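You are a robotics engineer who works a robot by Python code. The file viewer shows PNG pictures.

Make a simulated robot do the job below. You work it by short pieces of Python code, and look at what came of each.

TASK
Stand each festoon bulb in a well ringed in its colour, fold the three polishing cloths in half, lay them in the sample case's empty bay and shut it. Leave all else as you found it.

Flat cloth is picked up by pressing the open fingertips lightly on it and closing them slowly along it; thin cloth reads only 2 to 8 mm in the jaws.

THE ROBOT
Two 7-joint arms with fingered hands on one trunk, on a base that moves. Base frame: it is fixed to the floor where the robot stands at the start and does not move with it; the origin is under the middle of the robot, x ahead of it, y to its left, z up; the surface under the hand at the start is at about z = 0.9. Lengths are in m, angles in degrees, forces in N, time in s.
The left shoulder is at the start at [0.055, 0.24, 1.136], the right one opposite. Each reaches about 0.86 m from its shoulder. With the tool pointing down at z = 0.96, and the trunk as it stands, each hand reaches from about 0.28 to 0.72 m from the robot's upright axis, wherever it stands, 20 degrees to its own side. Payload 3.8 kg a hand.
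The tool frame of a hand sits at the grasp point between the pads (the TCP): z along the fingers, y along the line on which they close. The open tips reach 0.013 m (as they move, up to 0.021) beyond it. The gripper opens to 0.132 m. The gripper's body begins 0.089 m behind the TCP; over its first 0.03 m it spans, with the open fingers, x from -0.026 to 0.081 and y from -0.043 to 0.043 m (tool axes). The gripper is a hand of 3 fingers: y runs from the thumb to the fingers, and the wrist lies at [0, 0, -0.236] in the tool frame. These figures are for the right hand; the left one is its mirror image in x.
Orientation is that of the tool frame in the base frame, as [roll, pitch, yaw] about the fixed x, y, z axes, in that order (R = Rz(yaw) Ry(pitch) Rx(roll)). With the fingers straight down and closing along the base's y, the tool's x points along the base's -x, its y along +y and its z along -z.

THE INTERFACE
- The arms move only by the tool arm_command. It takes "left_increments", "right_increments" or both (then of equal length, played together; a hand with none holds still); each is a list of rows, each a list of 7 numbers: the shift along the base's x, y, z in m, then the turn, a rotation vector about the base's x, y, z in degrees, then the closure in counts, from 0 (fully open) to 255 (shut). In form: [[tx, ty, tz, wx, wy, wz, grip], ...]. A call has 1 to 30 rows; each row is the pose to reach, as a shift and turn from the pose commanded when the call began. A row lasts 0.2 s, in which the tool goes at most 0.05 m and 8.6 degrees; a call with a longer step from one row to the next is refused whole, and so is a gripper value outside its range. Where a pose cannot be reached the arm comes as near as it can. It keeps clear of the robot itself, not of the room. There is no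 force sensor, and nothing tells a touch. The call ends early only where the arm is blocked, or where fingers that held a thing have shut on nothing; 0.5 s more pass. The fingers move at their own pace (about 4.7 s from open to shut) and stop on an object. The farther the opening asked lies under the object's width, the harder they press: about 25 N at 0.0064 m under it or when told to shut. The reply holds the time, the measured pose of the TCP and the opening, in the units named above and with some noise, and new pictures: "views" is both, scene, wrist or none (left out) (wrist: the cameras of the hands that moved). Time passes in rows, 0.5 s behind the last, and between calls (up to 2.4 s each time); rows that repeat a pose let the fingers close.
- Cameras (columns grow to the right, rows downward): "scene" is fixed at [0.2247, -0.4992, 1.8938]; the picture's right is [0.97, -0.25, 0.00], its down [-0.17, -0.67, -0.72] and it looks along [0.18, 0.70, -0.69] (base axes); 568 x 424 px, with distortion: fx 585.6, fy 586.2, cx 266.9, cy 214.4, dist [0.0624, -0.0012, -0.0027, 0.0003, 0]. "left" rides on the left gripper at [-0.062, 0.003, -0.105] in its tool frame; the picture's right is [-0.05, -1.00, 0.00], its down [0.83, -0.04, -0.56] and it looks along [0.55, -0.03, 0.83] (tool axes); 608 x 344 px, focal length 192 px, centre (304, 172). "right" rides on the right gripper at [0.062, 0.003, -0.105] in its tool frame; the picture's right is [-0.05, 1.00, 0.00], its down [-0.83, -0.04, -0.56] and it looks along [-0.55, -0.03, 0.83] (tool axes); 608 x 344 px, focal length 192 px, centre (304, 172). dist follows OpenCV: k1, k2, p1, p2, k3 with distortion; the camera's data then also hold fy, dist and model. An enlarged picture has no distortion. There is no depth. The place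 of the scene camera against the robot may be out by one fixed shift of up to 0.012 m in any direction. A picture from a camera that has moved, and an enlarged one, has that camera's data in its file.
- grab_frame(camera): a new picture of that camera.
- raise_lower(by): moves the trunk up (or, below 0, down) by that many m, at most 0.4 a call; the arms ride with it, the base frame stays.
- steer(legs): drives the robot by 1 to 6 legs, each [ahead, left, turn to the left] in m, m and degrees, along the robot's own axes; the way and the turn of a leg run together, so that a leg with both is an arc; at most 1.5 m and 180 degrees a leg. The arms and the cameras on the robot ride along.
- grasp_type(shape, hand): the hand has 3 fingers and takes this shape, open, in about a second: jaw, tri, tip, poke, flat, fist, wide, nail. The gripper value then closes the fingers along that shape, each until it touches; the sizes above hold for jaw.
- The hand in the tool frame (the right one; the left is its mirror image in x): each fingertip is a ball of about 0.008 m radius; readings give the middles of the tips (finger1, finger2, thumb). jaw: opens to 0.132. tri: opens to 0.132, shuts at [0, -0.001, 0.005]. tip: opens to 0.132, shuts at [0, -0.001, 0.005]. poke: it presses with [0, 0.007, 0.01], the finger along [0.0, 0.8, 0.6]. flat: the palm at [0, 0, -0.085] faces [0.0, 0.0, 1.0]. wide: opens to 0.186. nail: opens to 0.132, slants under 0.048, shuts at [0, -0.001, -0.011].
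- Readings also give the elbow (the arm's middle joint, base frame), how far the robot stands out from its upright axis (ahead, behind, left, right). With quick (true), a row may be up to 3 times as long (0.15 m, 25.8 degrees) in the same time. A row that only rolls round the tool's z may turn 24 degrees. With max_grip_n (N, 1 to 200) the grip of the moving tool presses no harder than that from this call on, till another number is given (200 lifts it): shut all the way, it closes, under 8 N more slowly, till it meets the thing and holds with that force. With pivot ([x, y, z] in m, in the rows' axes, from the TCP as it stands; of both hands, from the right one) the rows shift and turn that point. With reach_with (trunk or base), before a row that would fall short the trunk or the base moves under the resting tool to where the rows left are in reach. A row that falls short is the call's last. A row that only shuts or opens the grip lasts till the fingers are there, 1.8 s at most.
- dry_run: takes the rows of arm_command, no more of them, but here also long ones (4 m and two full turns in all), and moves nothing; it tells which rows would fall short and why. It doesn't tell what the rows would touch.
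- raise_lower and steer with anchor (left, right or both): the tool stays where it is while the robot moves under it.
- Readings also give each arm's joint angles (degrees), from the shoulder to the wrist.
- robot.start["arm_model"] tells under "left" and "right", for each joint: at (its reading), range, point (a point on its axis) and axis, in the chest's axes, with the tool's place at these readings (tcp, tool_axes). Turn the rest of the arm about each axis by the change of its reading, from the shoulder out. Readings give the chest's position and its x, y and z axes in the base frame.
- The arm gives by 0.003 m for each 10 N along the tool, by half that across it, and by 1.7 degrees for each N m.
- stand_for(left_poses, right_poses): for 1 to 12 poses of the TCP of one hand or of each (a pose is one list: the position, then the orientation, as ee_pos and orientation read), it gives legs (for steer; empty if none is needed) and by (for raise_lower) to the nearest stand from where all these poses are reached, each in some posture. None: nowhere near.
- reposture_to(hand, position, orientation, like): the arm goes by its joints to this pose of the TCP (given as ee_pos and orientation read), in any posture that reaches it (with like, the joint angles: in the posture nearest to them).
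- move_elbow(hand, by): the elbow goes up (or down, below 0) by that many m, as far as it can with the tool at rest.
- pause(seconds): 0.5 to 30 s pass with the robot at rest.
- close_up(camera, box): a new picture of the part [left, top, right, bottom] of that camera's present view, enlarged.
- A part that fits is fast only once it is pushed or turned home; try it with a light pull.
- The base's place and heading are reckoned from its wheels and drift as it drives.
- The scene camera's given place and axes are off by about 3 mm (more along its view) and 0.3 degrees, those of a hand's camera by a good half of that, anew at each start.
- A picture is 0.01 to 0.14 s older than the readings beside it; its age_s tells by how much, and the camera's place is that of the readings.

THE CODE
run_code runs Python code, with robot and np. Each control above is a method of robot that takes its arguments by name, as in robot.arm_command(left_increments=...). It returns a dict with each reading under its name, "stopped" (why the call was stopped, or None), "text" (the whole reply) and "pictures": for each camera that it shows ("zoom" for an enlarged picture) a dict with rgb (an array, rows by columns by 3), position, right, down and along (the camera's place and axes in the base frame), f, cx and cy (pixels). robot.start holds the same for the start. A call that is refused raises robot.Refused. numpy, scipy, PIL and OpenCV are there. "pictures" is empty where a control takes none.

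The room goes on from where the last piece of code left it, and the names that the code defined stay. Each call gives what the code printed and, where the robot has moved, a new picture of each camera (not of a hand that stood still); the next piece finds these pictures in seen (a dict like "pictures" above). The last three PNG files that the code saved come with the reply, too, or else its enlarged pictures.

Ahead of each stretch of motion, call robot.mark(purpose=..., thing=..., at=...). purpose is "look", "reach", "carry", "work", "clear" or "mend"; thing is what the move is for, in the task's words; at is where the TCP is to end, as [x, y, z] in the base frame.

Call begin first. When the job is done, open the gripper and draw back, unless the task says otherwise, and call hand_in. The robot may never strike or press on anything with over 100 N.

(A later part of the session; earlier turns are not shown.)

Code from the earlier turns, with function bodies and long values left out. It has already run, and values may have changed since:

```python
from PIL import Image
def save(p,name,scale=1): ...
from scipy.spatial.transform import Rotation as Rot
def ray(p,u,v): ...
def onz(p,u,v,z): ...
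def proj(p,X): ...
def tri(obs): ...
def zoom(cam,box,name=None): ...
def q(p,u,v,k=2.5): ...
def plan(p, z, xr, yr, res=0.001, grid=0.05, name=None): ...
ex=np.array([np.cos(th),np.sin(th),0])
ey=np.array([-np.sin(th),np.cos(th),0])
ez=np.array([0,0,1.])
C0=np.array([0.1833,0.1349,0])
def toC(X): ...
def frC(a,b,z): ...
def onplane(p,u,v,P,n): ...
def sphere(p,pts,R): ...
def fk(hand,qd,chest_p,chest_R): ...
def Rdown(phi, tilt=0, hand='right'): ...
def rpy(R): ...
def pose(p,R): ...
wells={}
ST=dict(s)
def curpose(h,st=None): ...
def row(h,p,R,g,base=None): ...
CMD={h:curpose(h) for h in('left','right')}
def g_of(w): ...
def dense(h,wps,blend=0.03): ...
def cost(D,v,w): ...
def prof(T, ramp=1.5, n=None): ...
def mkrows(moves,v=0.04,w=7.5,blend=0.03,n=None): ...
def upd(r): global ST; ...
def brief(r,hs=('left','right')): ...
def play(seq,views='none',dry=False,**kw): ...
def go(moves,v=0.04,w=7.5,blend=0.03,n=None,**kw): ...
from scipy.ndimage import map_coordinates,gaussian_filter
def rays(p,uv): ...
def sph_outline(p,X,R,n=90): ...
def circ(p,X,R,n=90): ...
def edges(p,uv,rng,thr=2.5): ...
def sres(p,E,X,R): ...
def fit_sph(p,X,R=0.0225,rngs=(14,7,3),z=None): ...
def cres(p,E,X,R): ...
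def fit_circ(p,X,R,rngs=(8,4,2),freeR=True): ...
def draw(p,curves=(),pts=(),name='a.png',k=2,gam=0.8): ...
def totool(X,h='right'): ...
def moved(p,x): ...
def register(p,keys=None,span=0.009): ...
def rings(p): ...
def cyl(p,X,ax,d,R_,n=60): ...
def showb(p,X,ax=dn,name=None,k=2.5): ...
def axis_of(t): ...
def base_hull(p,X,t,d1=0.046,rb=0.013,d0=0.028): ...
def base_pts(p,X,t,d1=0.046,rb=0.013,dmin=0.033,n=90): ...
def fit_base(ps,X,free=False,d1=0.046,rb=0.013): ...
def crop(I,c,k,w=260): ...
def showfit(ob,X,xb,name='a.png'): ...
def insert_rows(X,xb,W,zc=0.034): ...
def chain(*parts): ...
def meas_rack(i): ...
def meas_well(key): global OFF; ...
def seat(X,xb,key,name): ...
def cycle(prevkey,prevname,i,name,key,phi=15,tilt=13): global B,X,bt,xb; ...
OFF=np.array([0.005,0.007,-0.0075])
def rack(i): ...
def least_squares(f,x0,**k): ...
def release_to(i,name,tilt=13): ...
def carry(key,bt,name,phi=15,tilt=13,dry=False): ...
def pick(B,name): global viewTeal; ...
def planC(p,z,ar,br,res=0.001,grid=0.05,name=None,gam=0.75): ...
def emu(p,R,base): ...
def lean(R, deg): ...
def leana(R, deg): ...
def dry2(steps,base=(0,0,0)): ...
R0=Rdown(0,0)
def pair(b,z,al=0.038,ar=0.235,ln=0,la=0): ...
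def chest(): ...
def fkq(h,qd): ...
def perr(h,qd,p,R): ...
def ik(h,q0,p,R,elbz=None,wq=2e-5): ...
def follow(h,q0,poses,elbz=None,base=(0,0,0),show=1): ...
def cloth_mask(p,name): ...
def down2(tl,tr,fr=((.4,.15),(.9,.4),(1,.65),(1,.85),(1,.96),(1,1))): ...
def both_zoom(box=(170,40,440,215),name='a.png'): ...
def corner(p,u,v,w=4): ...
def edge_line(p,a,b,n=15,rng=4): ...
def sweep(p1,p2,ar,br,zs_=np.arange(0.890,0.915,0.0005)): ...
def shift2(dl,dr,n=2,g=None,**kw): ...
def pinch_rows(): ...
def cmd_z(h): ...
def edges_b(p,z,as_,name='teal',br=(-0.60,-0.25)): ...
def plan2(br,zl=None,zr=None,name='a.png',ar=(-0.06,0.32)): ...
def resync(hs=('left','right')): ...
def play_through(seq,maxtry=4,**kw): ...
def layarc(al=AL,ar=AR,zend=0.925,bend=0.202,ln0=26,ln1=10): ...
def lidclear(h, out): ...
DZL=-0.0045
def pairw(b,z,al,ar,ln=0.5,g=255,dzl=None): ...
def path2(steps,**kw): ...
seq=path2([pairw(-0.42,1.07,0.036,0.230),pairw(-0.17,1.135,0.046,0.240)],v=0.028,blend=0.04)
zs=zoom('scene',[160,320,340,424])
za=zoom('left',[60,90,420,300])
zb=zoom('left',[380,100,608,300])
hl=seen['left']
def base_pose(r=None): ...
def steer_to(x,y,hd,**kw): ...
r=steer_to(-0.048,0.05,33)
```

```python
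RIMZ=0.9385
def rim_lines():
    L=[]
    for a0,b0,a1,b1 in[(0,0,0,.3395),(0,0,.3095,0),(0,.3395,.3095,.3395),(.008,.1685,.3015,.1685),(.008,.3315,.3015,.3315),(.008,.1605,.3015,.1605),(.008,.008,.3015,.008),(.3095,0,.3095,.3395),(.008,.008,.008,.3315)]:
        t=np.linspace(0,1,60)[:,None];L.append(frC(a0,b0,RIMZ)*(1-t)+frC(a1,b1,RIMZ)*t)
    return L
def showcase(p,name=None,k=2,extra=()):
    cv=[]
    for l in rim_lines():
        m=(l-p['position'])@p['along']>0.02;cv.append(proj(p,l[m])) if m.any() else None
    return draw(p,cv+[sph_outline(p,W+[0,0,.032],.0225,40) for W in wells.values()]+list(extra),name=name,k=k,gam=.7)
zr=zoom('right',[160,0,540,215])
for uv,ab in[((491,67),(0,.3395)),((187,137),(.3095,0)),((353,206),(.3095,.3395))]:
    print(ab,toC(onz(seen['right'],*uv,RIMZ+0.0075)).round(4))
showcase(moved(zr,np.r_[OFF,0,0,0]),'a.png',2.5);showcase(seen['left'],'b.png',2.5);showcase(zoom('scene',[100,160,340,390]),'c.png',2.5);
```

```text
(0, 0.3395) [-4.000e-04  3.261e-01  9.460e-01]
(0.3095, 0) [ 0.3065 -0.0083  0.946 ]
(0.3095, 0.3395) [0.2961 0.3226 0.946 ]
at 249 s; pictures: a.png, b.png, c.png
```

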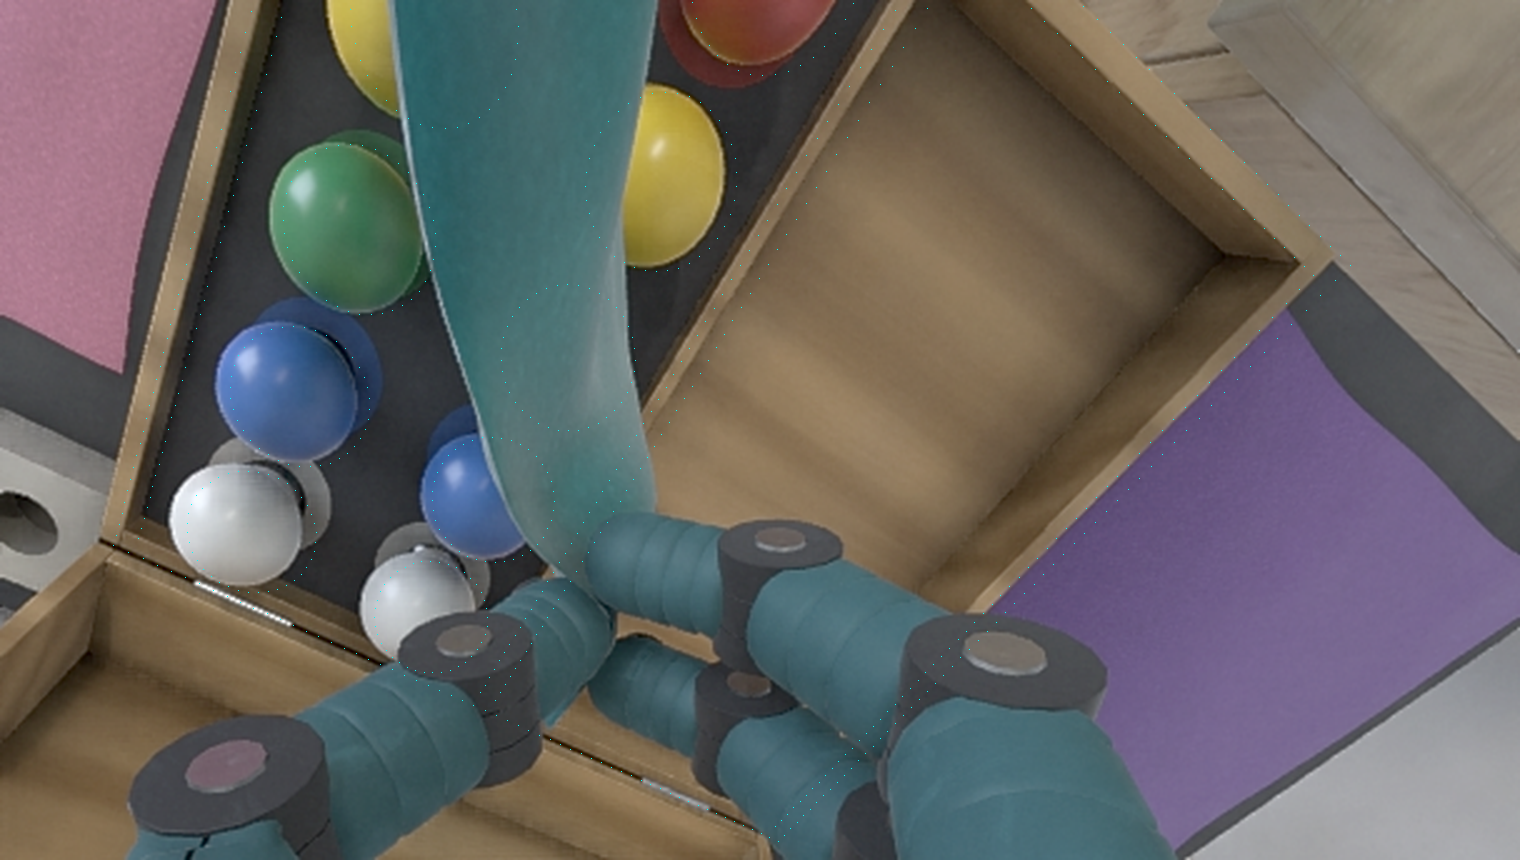

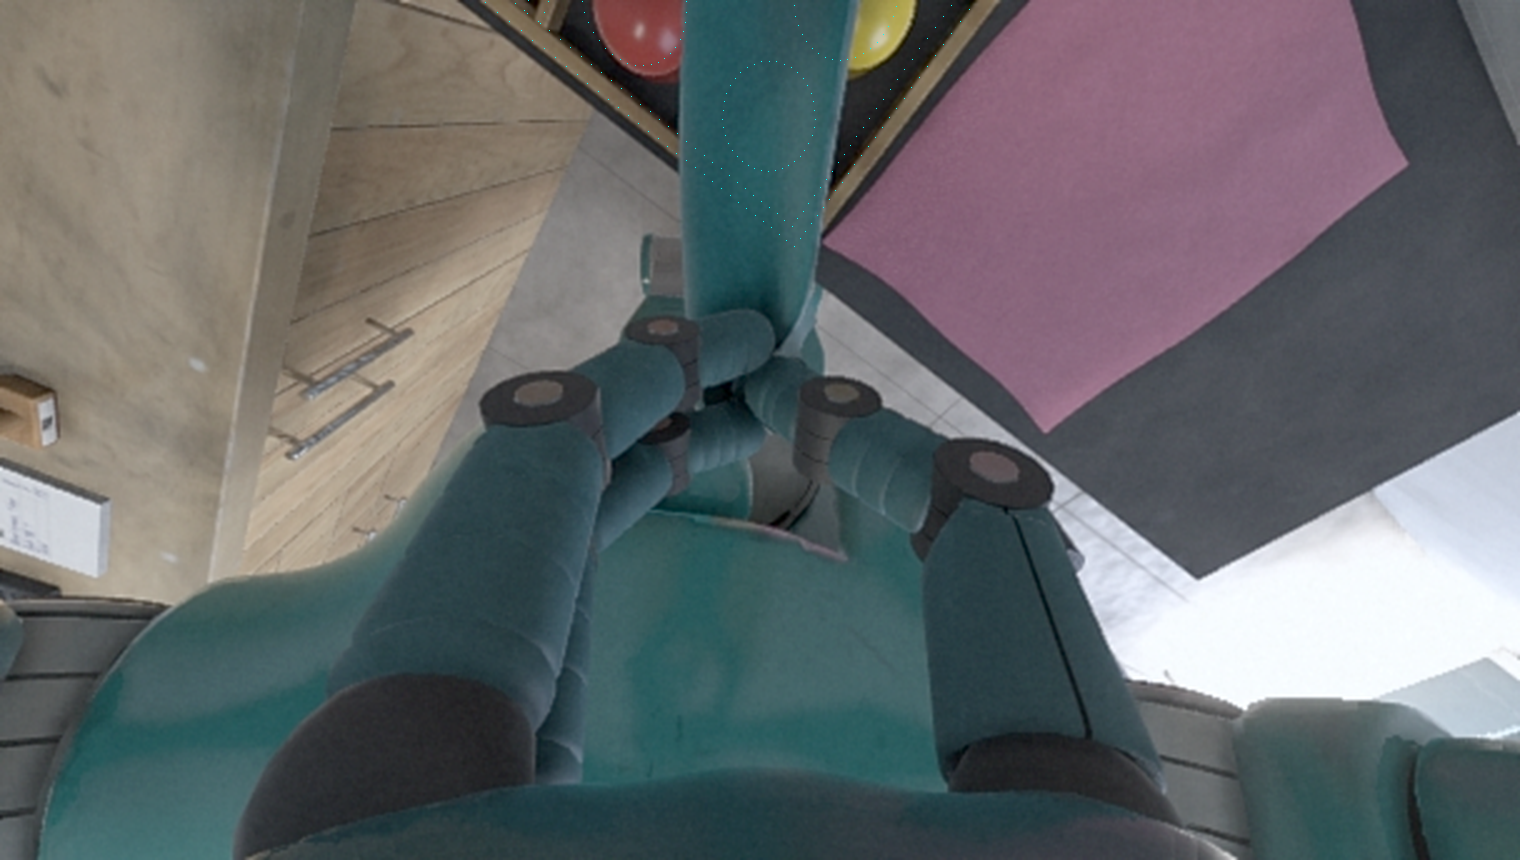

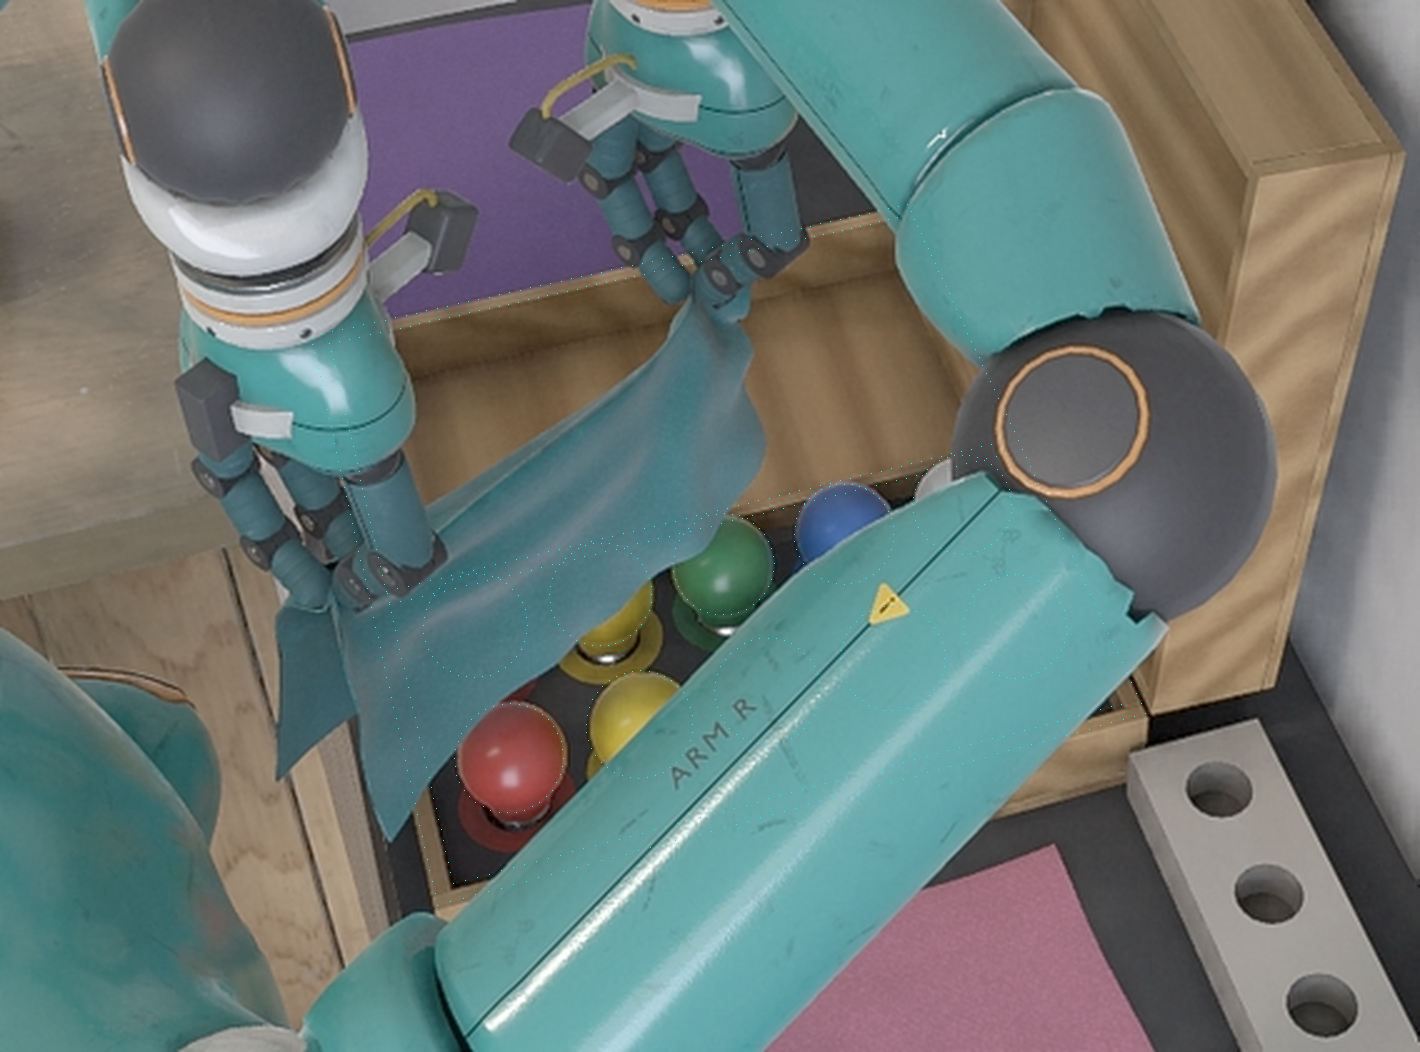

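```python
OFFC={'right':np.array([0.005,0.010,-0.0075]),'left':np.array([0.005,0.006,-0.003])}  # true - told, in case axes
def told(h,a,b,z): o=OFFC[h];return frC(a-o[0],b-o[1],z-o[2])
def pairpose(v,sep,phi0=(0,0)):
    am,b,z,yaw,ln=v;c,s_=np.cos(np.radians(yaw)),np.sin(np.radians(yaw));out={}
    for h,sg,f in(('left',-1,phi0[0]),('right',1,phi0[1])):
        out[h]=(told(h,am+sg*sep/2*c,b+sg*sep/2*s_,z),lean(Rdown(yaw+f,0),ln))
    return out
def pairrows(V,sep,v=0.025,w=5,g=255,phi0=(0,0),ramp=2):
    from scipy.interpolate import PchipInterpolator
    V=np.array(V,float);d=np.diff(V,axis=0)
    c=np.maximum(np.linalg.norm(d[:,:3],axis=1)/v+np.abs(np.radians(d[:,3]))*sep/2/v*0.5,np.linalg.norm(d[:,3:],axis=1)/w);T=np.r_[0,np.cumsum(c+1e-6)]
    f=PchipInterpolator(T,V);fr=prof(T[-1],ramp=ramp);out={'left':[],'right':[]}
    p0=pairpose(V[0],sep,phi0)
    for t in fr:
        pp=pairpose(f(t*T[-1]),sep,phi0)
        for h in out:
            k=1-t;dp=CMD[h][0]-p0[h][0];dR=Rot.from_matrix(CMD[h][1]@p0[h][1].T).as_rotvec()
            out[h].append((pp[h][0]+k*dp,Rot.from_rotvec(k*dR).as_matrix()@pp[h][1],g))
    return out
def pairnow(phi0=(0,0)):
    L=toC(CMD['left'][0])+OFFC['left'];Rr=toC(CMD['right'][0])+OFFC['right'];d=Rr-L;m=(L+Rr)/2
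    zt=CMD['right'][1][:,2]
    return [m[0],m[1],m[2],np.degrees(np.arctan2(d[1],d[0])),np.degrees(np.arcsin(zt@ey))],np.linalg.norm(d[:2])
v0,sep=pairnow();print(np.round(v0,3),sep,np.linalg.norm(CMD['left'][0]-CMD['right'][0]))
sep=0.194;AM_=0.148
seq=pairrows([v0,[AM_-0.01,0.24,1.128,8,20],[AM_,0.35,1.10,0,29],[AM_,0.368,1.05,0,28]],sep,v=0.028)
print(len(seq['left']),np.round([np.linalg.norm(a[0]-b[0]) for a,b in zip(seq['left'],seq['right'])],4))
d=play(seq,dry=True)
o=follow('right',ST['right_joint angles'],seq['right'],base=base_pose()+[0.0031,0,0.1]*np.array([1,0,1]),show=0) if 0 else None
if 'every row' in d['text']:
    robot.mark(purpose='carry',thing='teal polishing cloth',at=told('right',0.245,0.205,0.926).tolist())
    r=play_through(seq,maxtry=1);print(r['left_fingertips'],r['right_fingertips'],r['chest position'])
    showcase(zoom('scene',[110,140,320,330]),'c.png',2.5)
```

```text
[ 0.079  0.078  1.127 33.945  0.529] 0.19663060233263158 0.19448457522384652
16 [0.1945 0.1946 0.1946 0.1946 0.1947 0.1947 0.1947 0.1947 0.1946 0.1946
 0.1946 0.1945 0.1944 0.1942 0.1941 0.1941]
16 rows: every row is in reach
left fingertips at the last pose, as now bent (base frame): [[0.219, 0.507, 1.05], [0.195, 0.503, 1.054], [0.208, 0.495, 1.049]]
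right fingertips at the last pose, as now bent (base frame): [[0.389, 0.515, 1.059], [0.413, 0.518, 1.056], [0.401, 0.504, 1.053]]
left t 255.1 [0.2075 0.4995 1.0531] err mm [0.2 0.5 0.1] deg 0.3 w 0.0 q [134.9, 69.2, -99.6, 119.1, -85.1, 96.4, -47.2] elb [-0.0327, 0.5471, 1.315]
right t 255.1 [0.4007 0.5064 1.0569] err mm [-0.4 -0.4 -0.6] deg 0.4 w 0.0 q [121.5, 21.9, -77.9, 50.3, 105.2, -67.6, -6.1] elb [0.3679, 0.0998, 1.2291]
[[-0.0119, 0.0037, 0.0062], [0.0121, 0.0052, 0.0016], [-0.0006, -0.0055, 0.0021]] [[0.0127, 0.009, 0.003], [-0.0119, 0.0088, 0.0055], [0.0005, -0.0036, 0.0037]] [-0.0287, 0.0576, 1.1395]
at 255 s; pictures: scene, right, left, c.png
```

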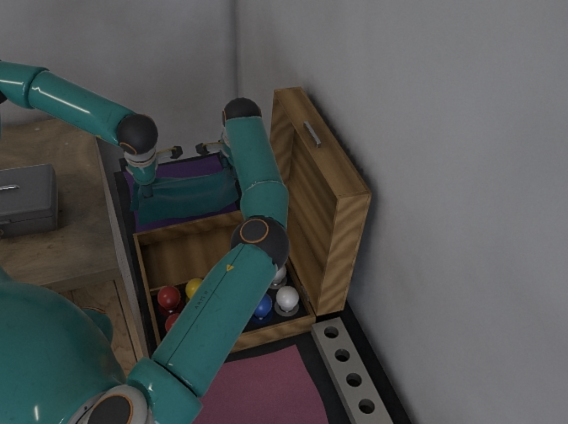

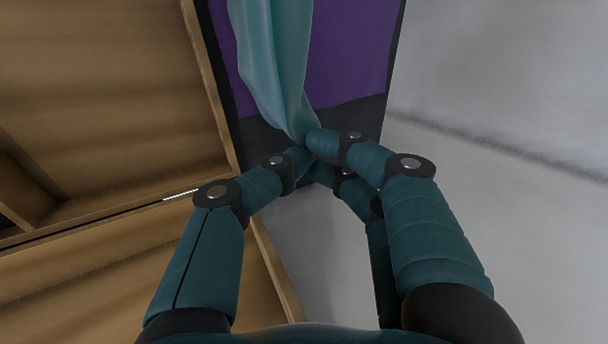

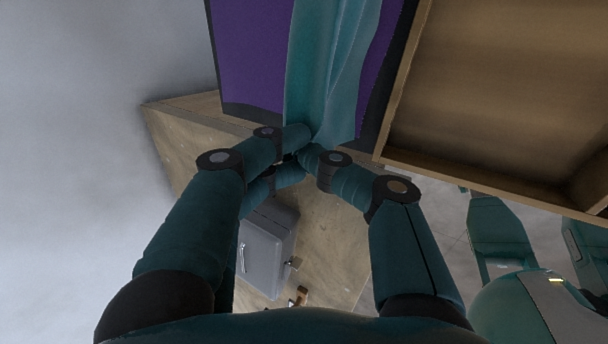

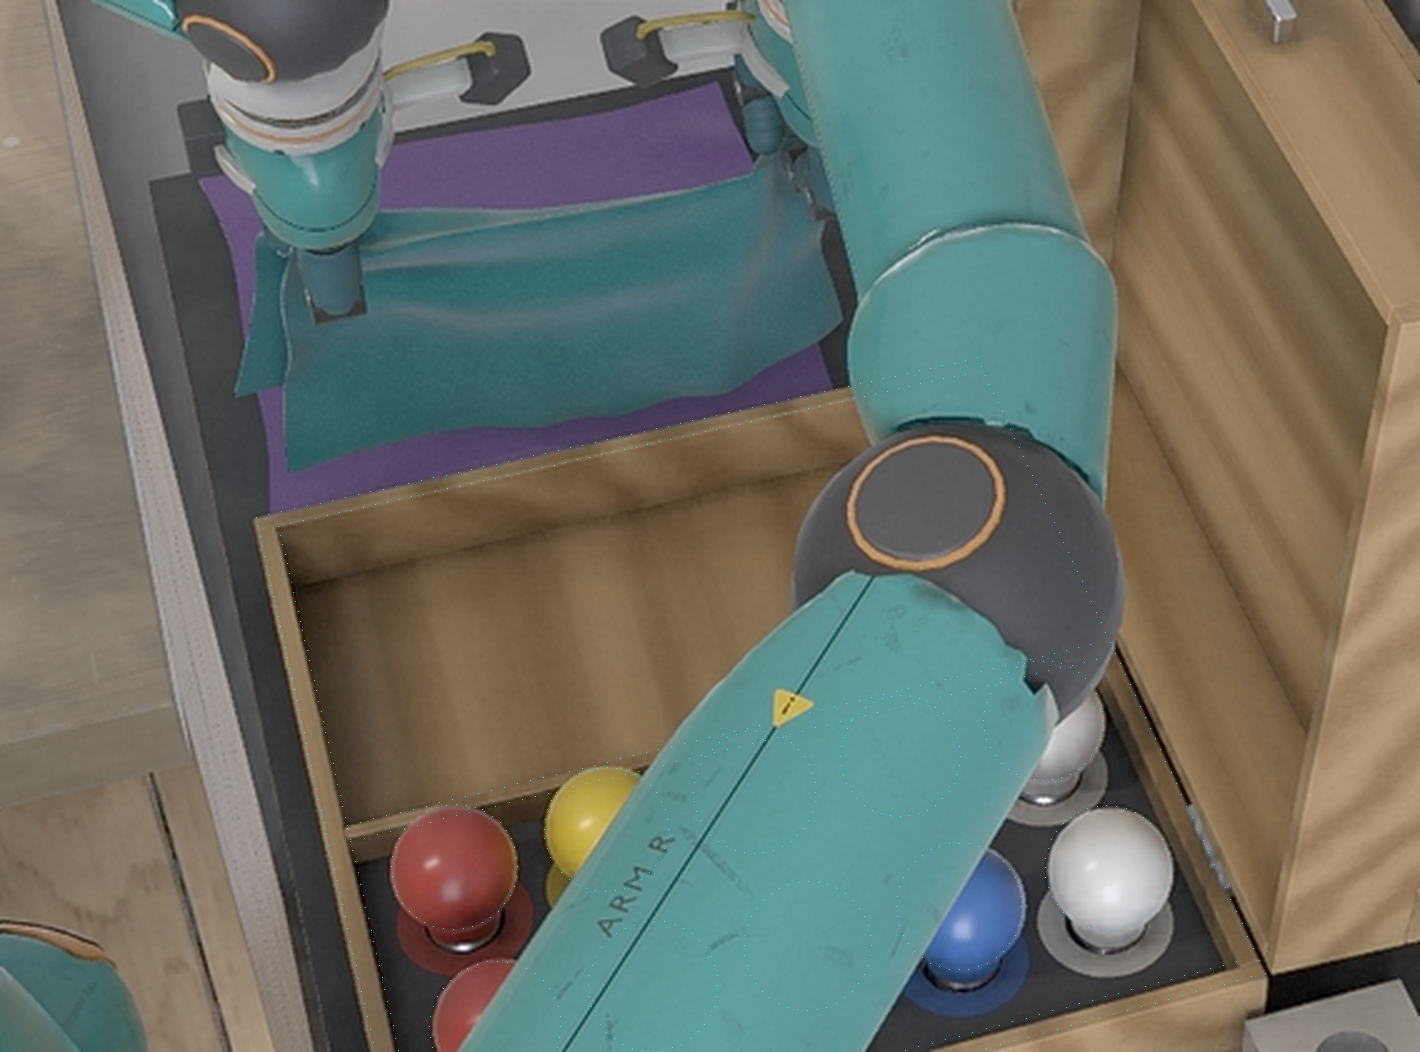

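```python
def camtrue(p,h): o=OFFC[h];return moved(p,np.r_[o[0]*ex+o[1]*ey+o[2]*ez,0,0,0])
zs=zoom('scene',[110,140,320,330]);zl=camtrue(zoom('left',[230,0,470,200]),'left');zr=camtrue(zoom('right',[150,0,390,200]),'right')
showcase(zl,'a.png',2);showcase(zr,'b.png',2);draw(zs,name='c.png',k=2.5,gam=.6);
```

```text
at 258 s; pictures: a.png, b.png, c.png
```

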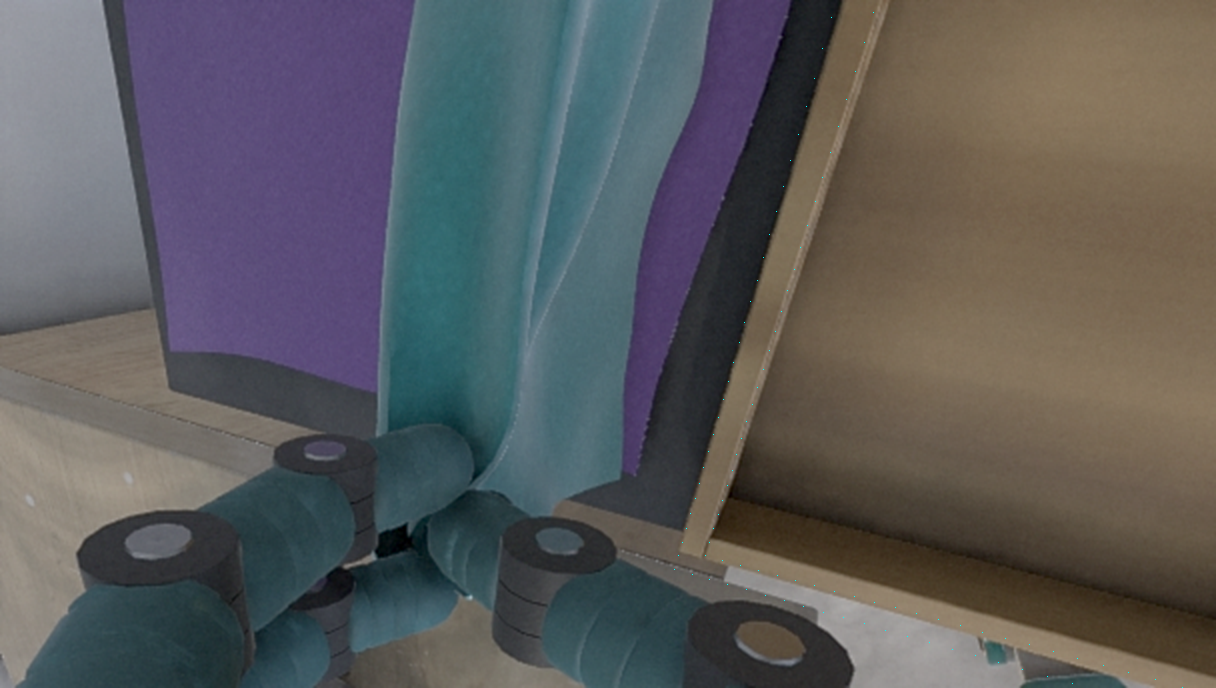

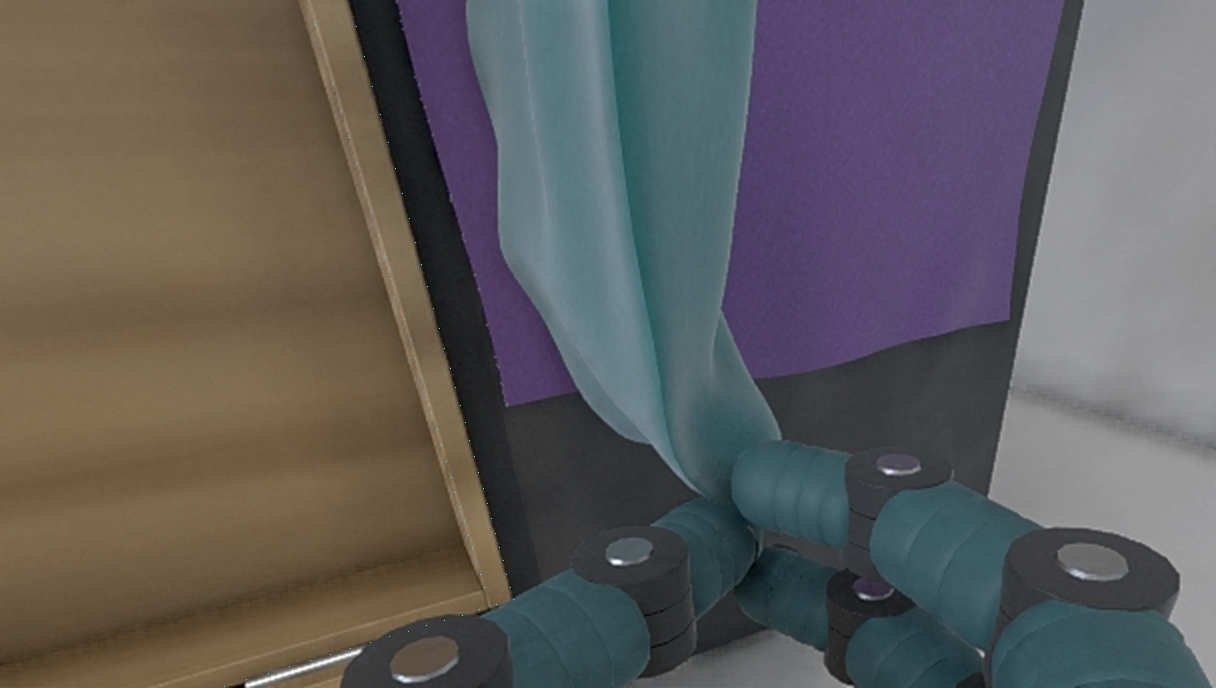

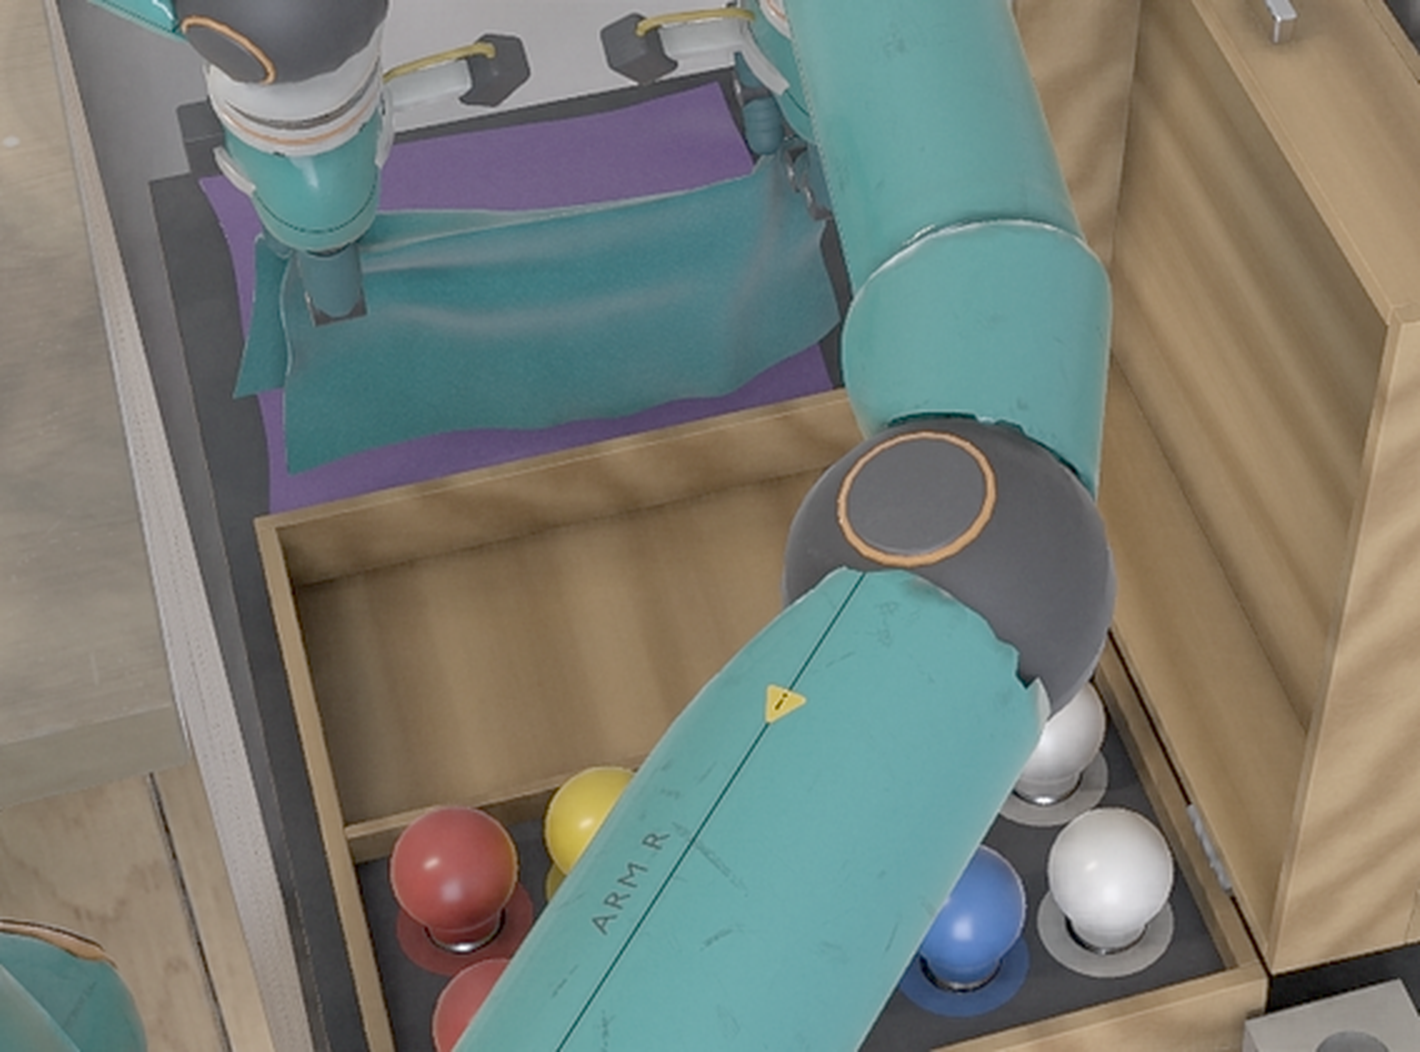

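```python
for nm,o in(('near front',[q(zs,288,473),q(zl,622,480,2)]),('far front',[q(zs,838,324),q(zr,648,442,2)]),('far bump',[q(zs,730,392),q(zr,503,255,2)])):
    X_,e=tri(o);print(nm,toC(X_).round(3),e)
print('near back',[toC(onplane(*q(zs,235,397),C0+b*ey,ey)).round(3).tolist() for b in(0.37,0.385,0.40)])
```

```text
near front [0.019 0.367 0.93 ] [0.0036, 0.0036]
far front [0.267 0.4   0.921] [0.0042, 0.0042]
far bump [0.205 0.362 0.928] [0.0001, 0.0001]
near back [[0.002, 0.37, 0.978], [0.002, 0.385, 0.964], [0.002, 0.4, 0.951]]
at 258 s; pictures: none, as the robot has not moved
```

```python
v0,_=pairnow()
ARC=[[0.345,1.03,25],[0.30,1.022,20],[0.26,1.0,15],[0.228,0.968,9],[0.207,0.936,4]]
seq=pairrows([v0]+[[AM_,b,z,0,l] for b,z,l in ARC]+[[AM_,0.205,0.928,0,3]],sep,v=0.016,w=4)
d=play(seq,dry=True)
if 'every row' in d['text']:
    r=play_through(seq,maxtry=1);print(r['left_fingertips'],r['right_fingertips'])
def bayviews():
    zs=zoom('scene',[110,170,320,330]);draw(zs,name='c.png',k=2.5,gam=.6)
    fl=camtrue(robot.grab_frame(camera='left')['pictures']['left'],'left');fr_=camtrue(robot.grab_frame(camera='right')['pictures']['right'],'right')
    T=Image.new('RGB',(1216,688*2));T.paste(showcase(fl),(0,0));T.paste(showcase(fr_),(0,688));T.save('b.png');return zs,fl,fr_
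zs,fl,fr_=bayviews()
```

```text
16 rows: every row is in reach
left fingertips at the last pose, as now bent (base frame): [[0.229, 0.341, 0.925], [0.205, 0.34, 0.93], [0.218, 0.331, 0.929]]
right fingertips at the last pose, as now bent (base frame): [[0.399, 0.352, 0.933], [0.423, 0.353, 0.93], [0.411, 0.34, 0.932]]
left t 264.3 [0.2173 0.3364 0.9307] err mm [ 0.2  0.1 -0.3] deg 0.2 w 0.0 q [122.0, 57.5, -96.1, 125.1, -80.3, 72.6, -29.7] elb [0.037, 0.5419, 1.2621]
right t 264.3 [0.4112 0.3433 0.9352] err mm [ 0.2 -0.8 -0.3] deg 0.1 w 0.0 q [116.2, 35.4, -89.3, 76.7, 104.2, -77.5, 3.4] elb [0.418, 0.0349, 1.213]
[[-0.0119, 0.0037, 0.0062], [0.0123, 0.0057, 0.0016], [-0.0006, -0.0055, 0.0021]] [[0.0127, 0.009, 0.003], [-0.0119, 0.0088, 0.0055], [0.0005, -0.0036, 0.0037]]
at 265 s; pictures: scene, right, left, c.png, b.png
```

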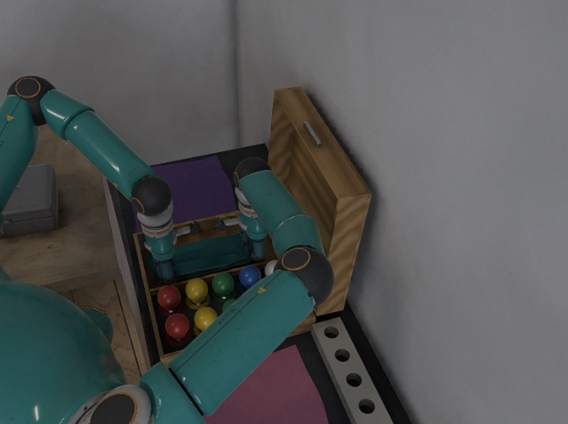

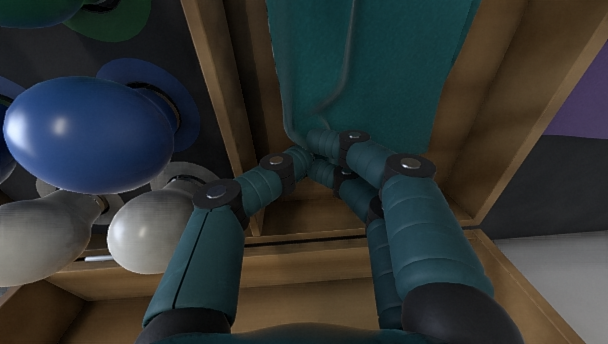

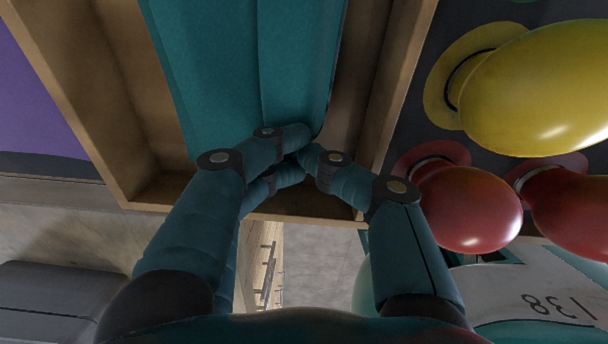

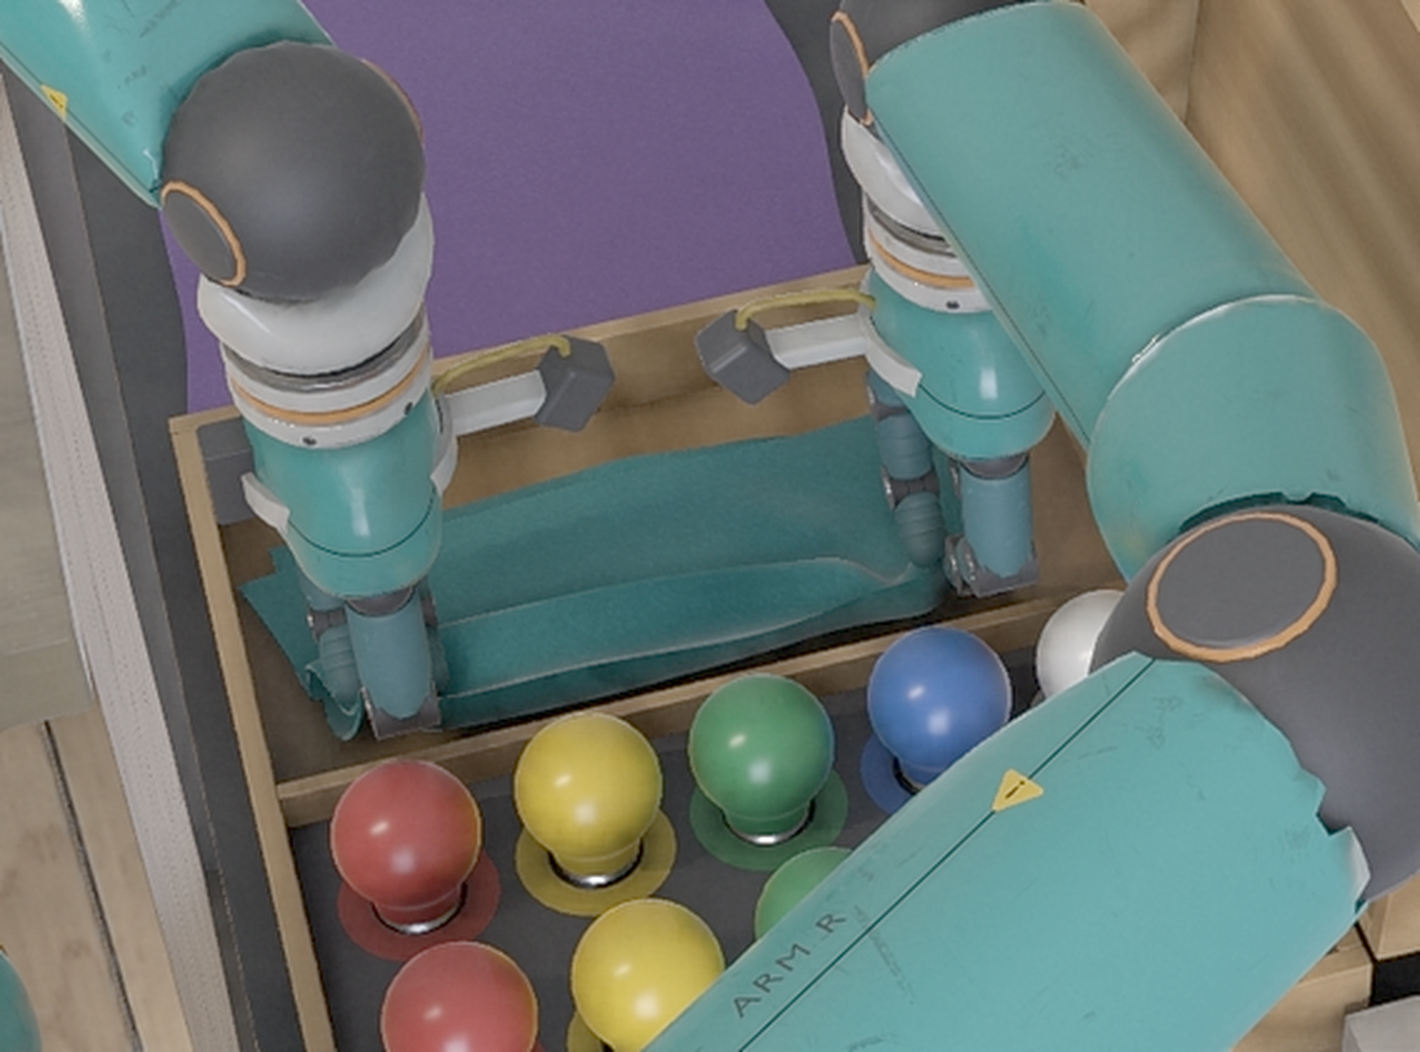

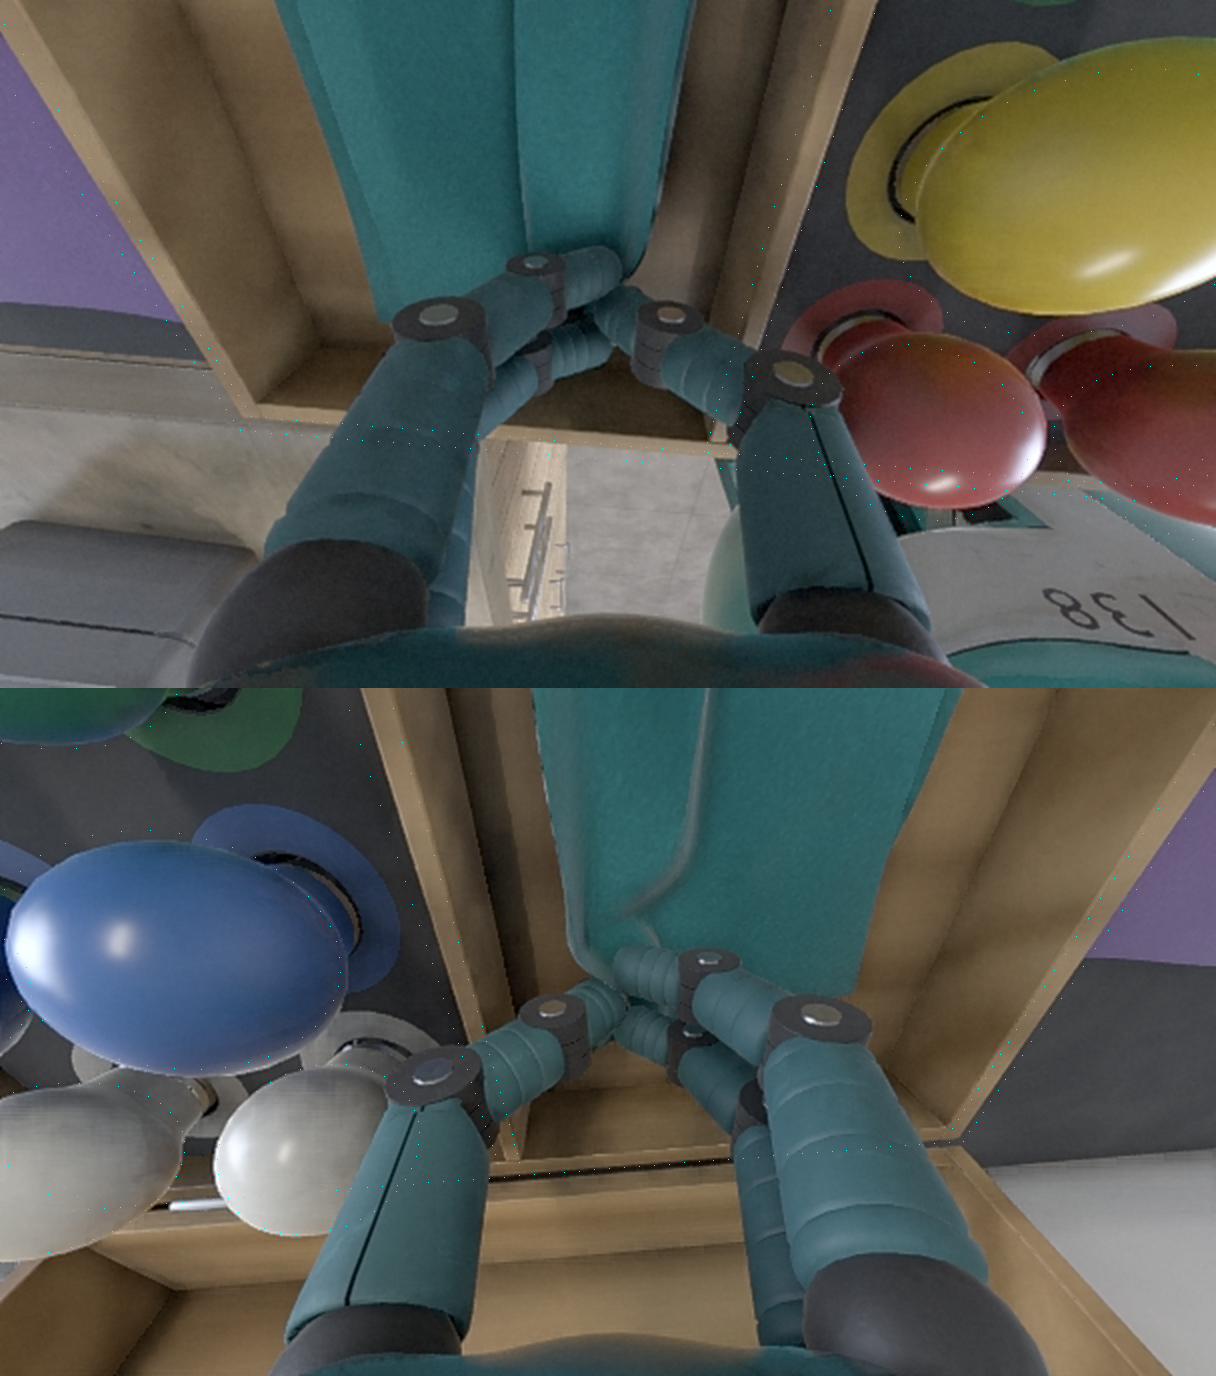

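```python
def fit_rim(p,rngs=(9,5,3),lines=None):
    segs=lines or[(0,0,0,.3395),(0,.3395,.3095,.3395),(.008,.1685,.3015,.1685),(.008,.3315,.3015,.3315),(.008,.1605,.3015,.1605),(.3095,0,.3095,.3395),(.008,.008,.008,.3315),(0,0,.3095,0),(.008,.008,.3015,.008)]
    edges(p,circ(p,wells['redR'],.02,8),1);im=p['_s']
    G=np.sqrt((np.array(np.gradient(im,axis=(0,1)))**2).sum((0,3)))
    P=np.concatenate([frC(a0,b0,RIMZ)*(1-t)+frC(a1,b1,RIMZ)*t for a0,b0,a1,b1 in segs for t in[np.linspace(0,1,120)[:,None]]])
    t=np.linspace(0,2*np.pi,60,endpoint=False);U=np.stack([np.cos(t),np.sin(t),0*t],1)
    P=np.r_[P,np.concatenate([W+.0251*U for W in wells.values()])]
    P=P[(P-p['position'])@p['along']>0.04];Gs=gaussian_filter(np.minimum(G,7),0.8)
    def sc_(x):
        uv=proj(p,P-(x[0]*ex+x[1]*ey+x[2]*ez));return map_coordinates(Gs,[uv[:,1],uv[:,0]],order=1,mode='constant').sum()
    best=max(((sc_((a,b,z)),a,b,z) for a in np.arange(-.009,.0091,.001) for b in np.arange(-.009,.0091,.001) for z in np.arange(-.007,.0071,.001)))
    return np.array(best[1:]),best[0]
for h,p in(('left',fl),('right',fr_)):
    d,s_=fit_rim(p);print(h,d.round(4),round(s_));OFFC[h]=OFFC[h]+d
print(OFFC,pairnow())
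zs,fl,fr_=bayviews()
T=Image.new('RGB',(1600,720))
for i,p in enumerate((fl,fr_,zs)): T.paste(planC(p,0.905,(-0.02,0.34),(0.10,0.36),res=0.0005,grid=0.02),(530*i,0))
T.save('a.png')
```

```text
left [-0.003  0.003  0.002] 3064
right [-0.009 -0.006  0.006] 2776
{'right': array([-0.004 ,  0.004 , -0.0015]), 'left': array([ 0.002,  0.009, -0.001])} ([np.float64(0.14199999999999996), np.float64(0.20349999999999996), np.float64(0.932), np.float64(-2.7407905941825637), np.float64(3.0)], np.float64(0.1882153022471871))
at 269 s; pictures: c.png, b.png, a.png
```

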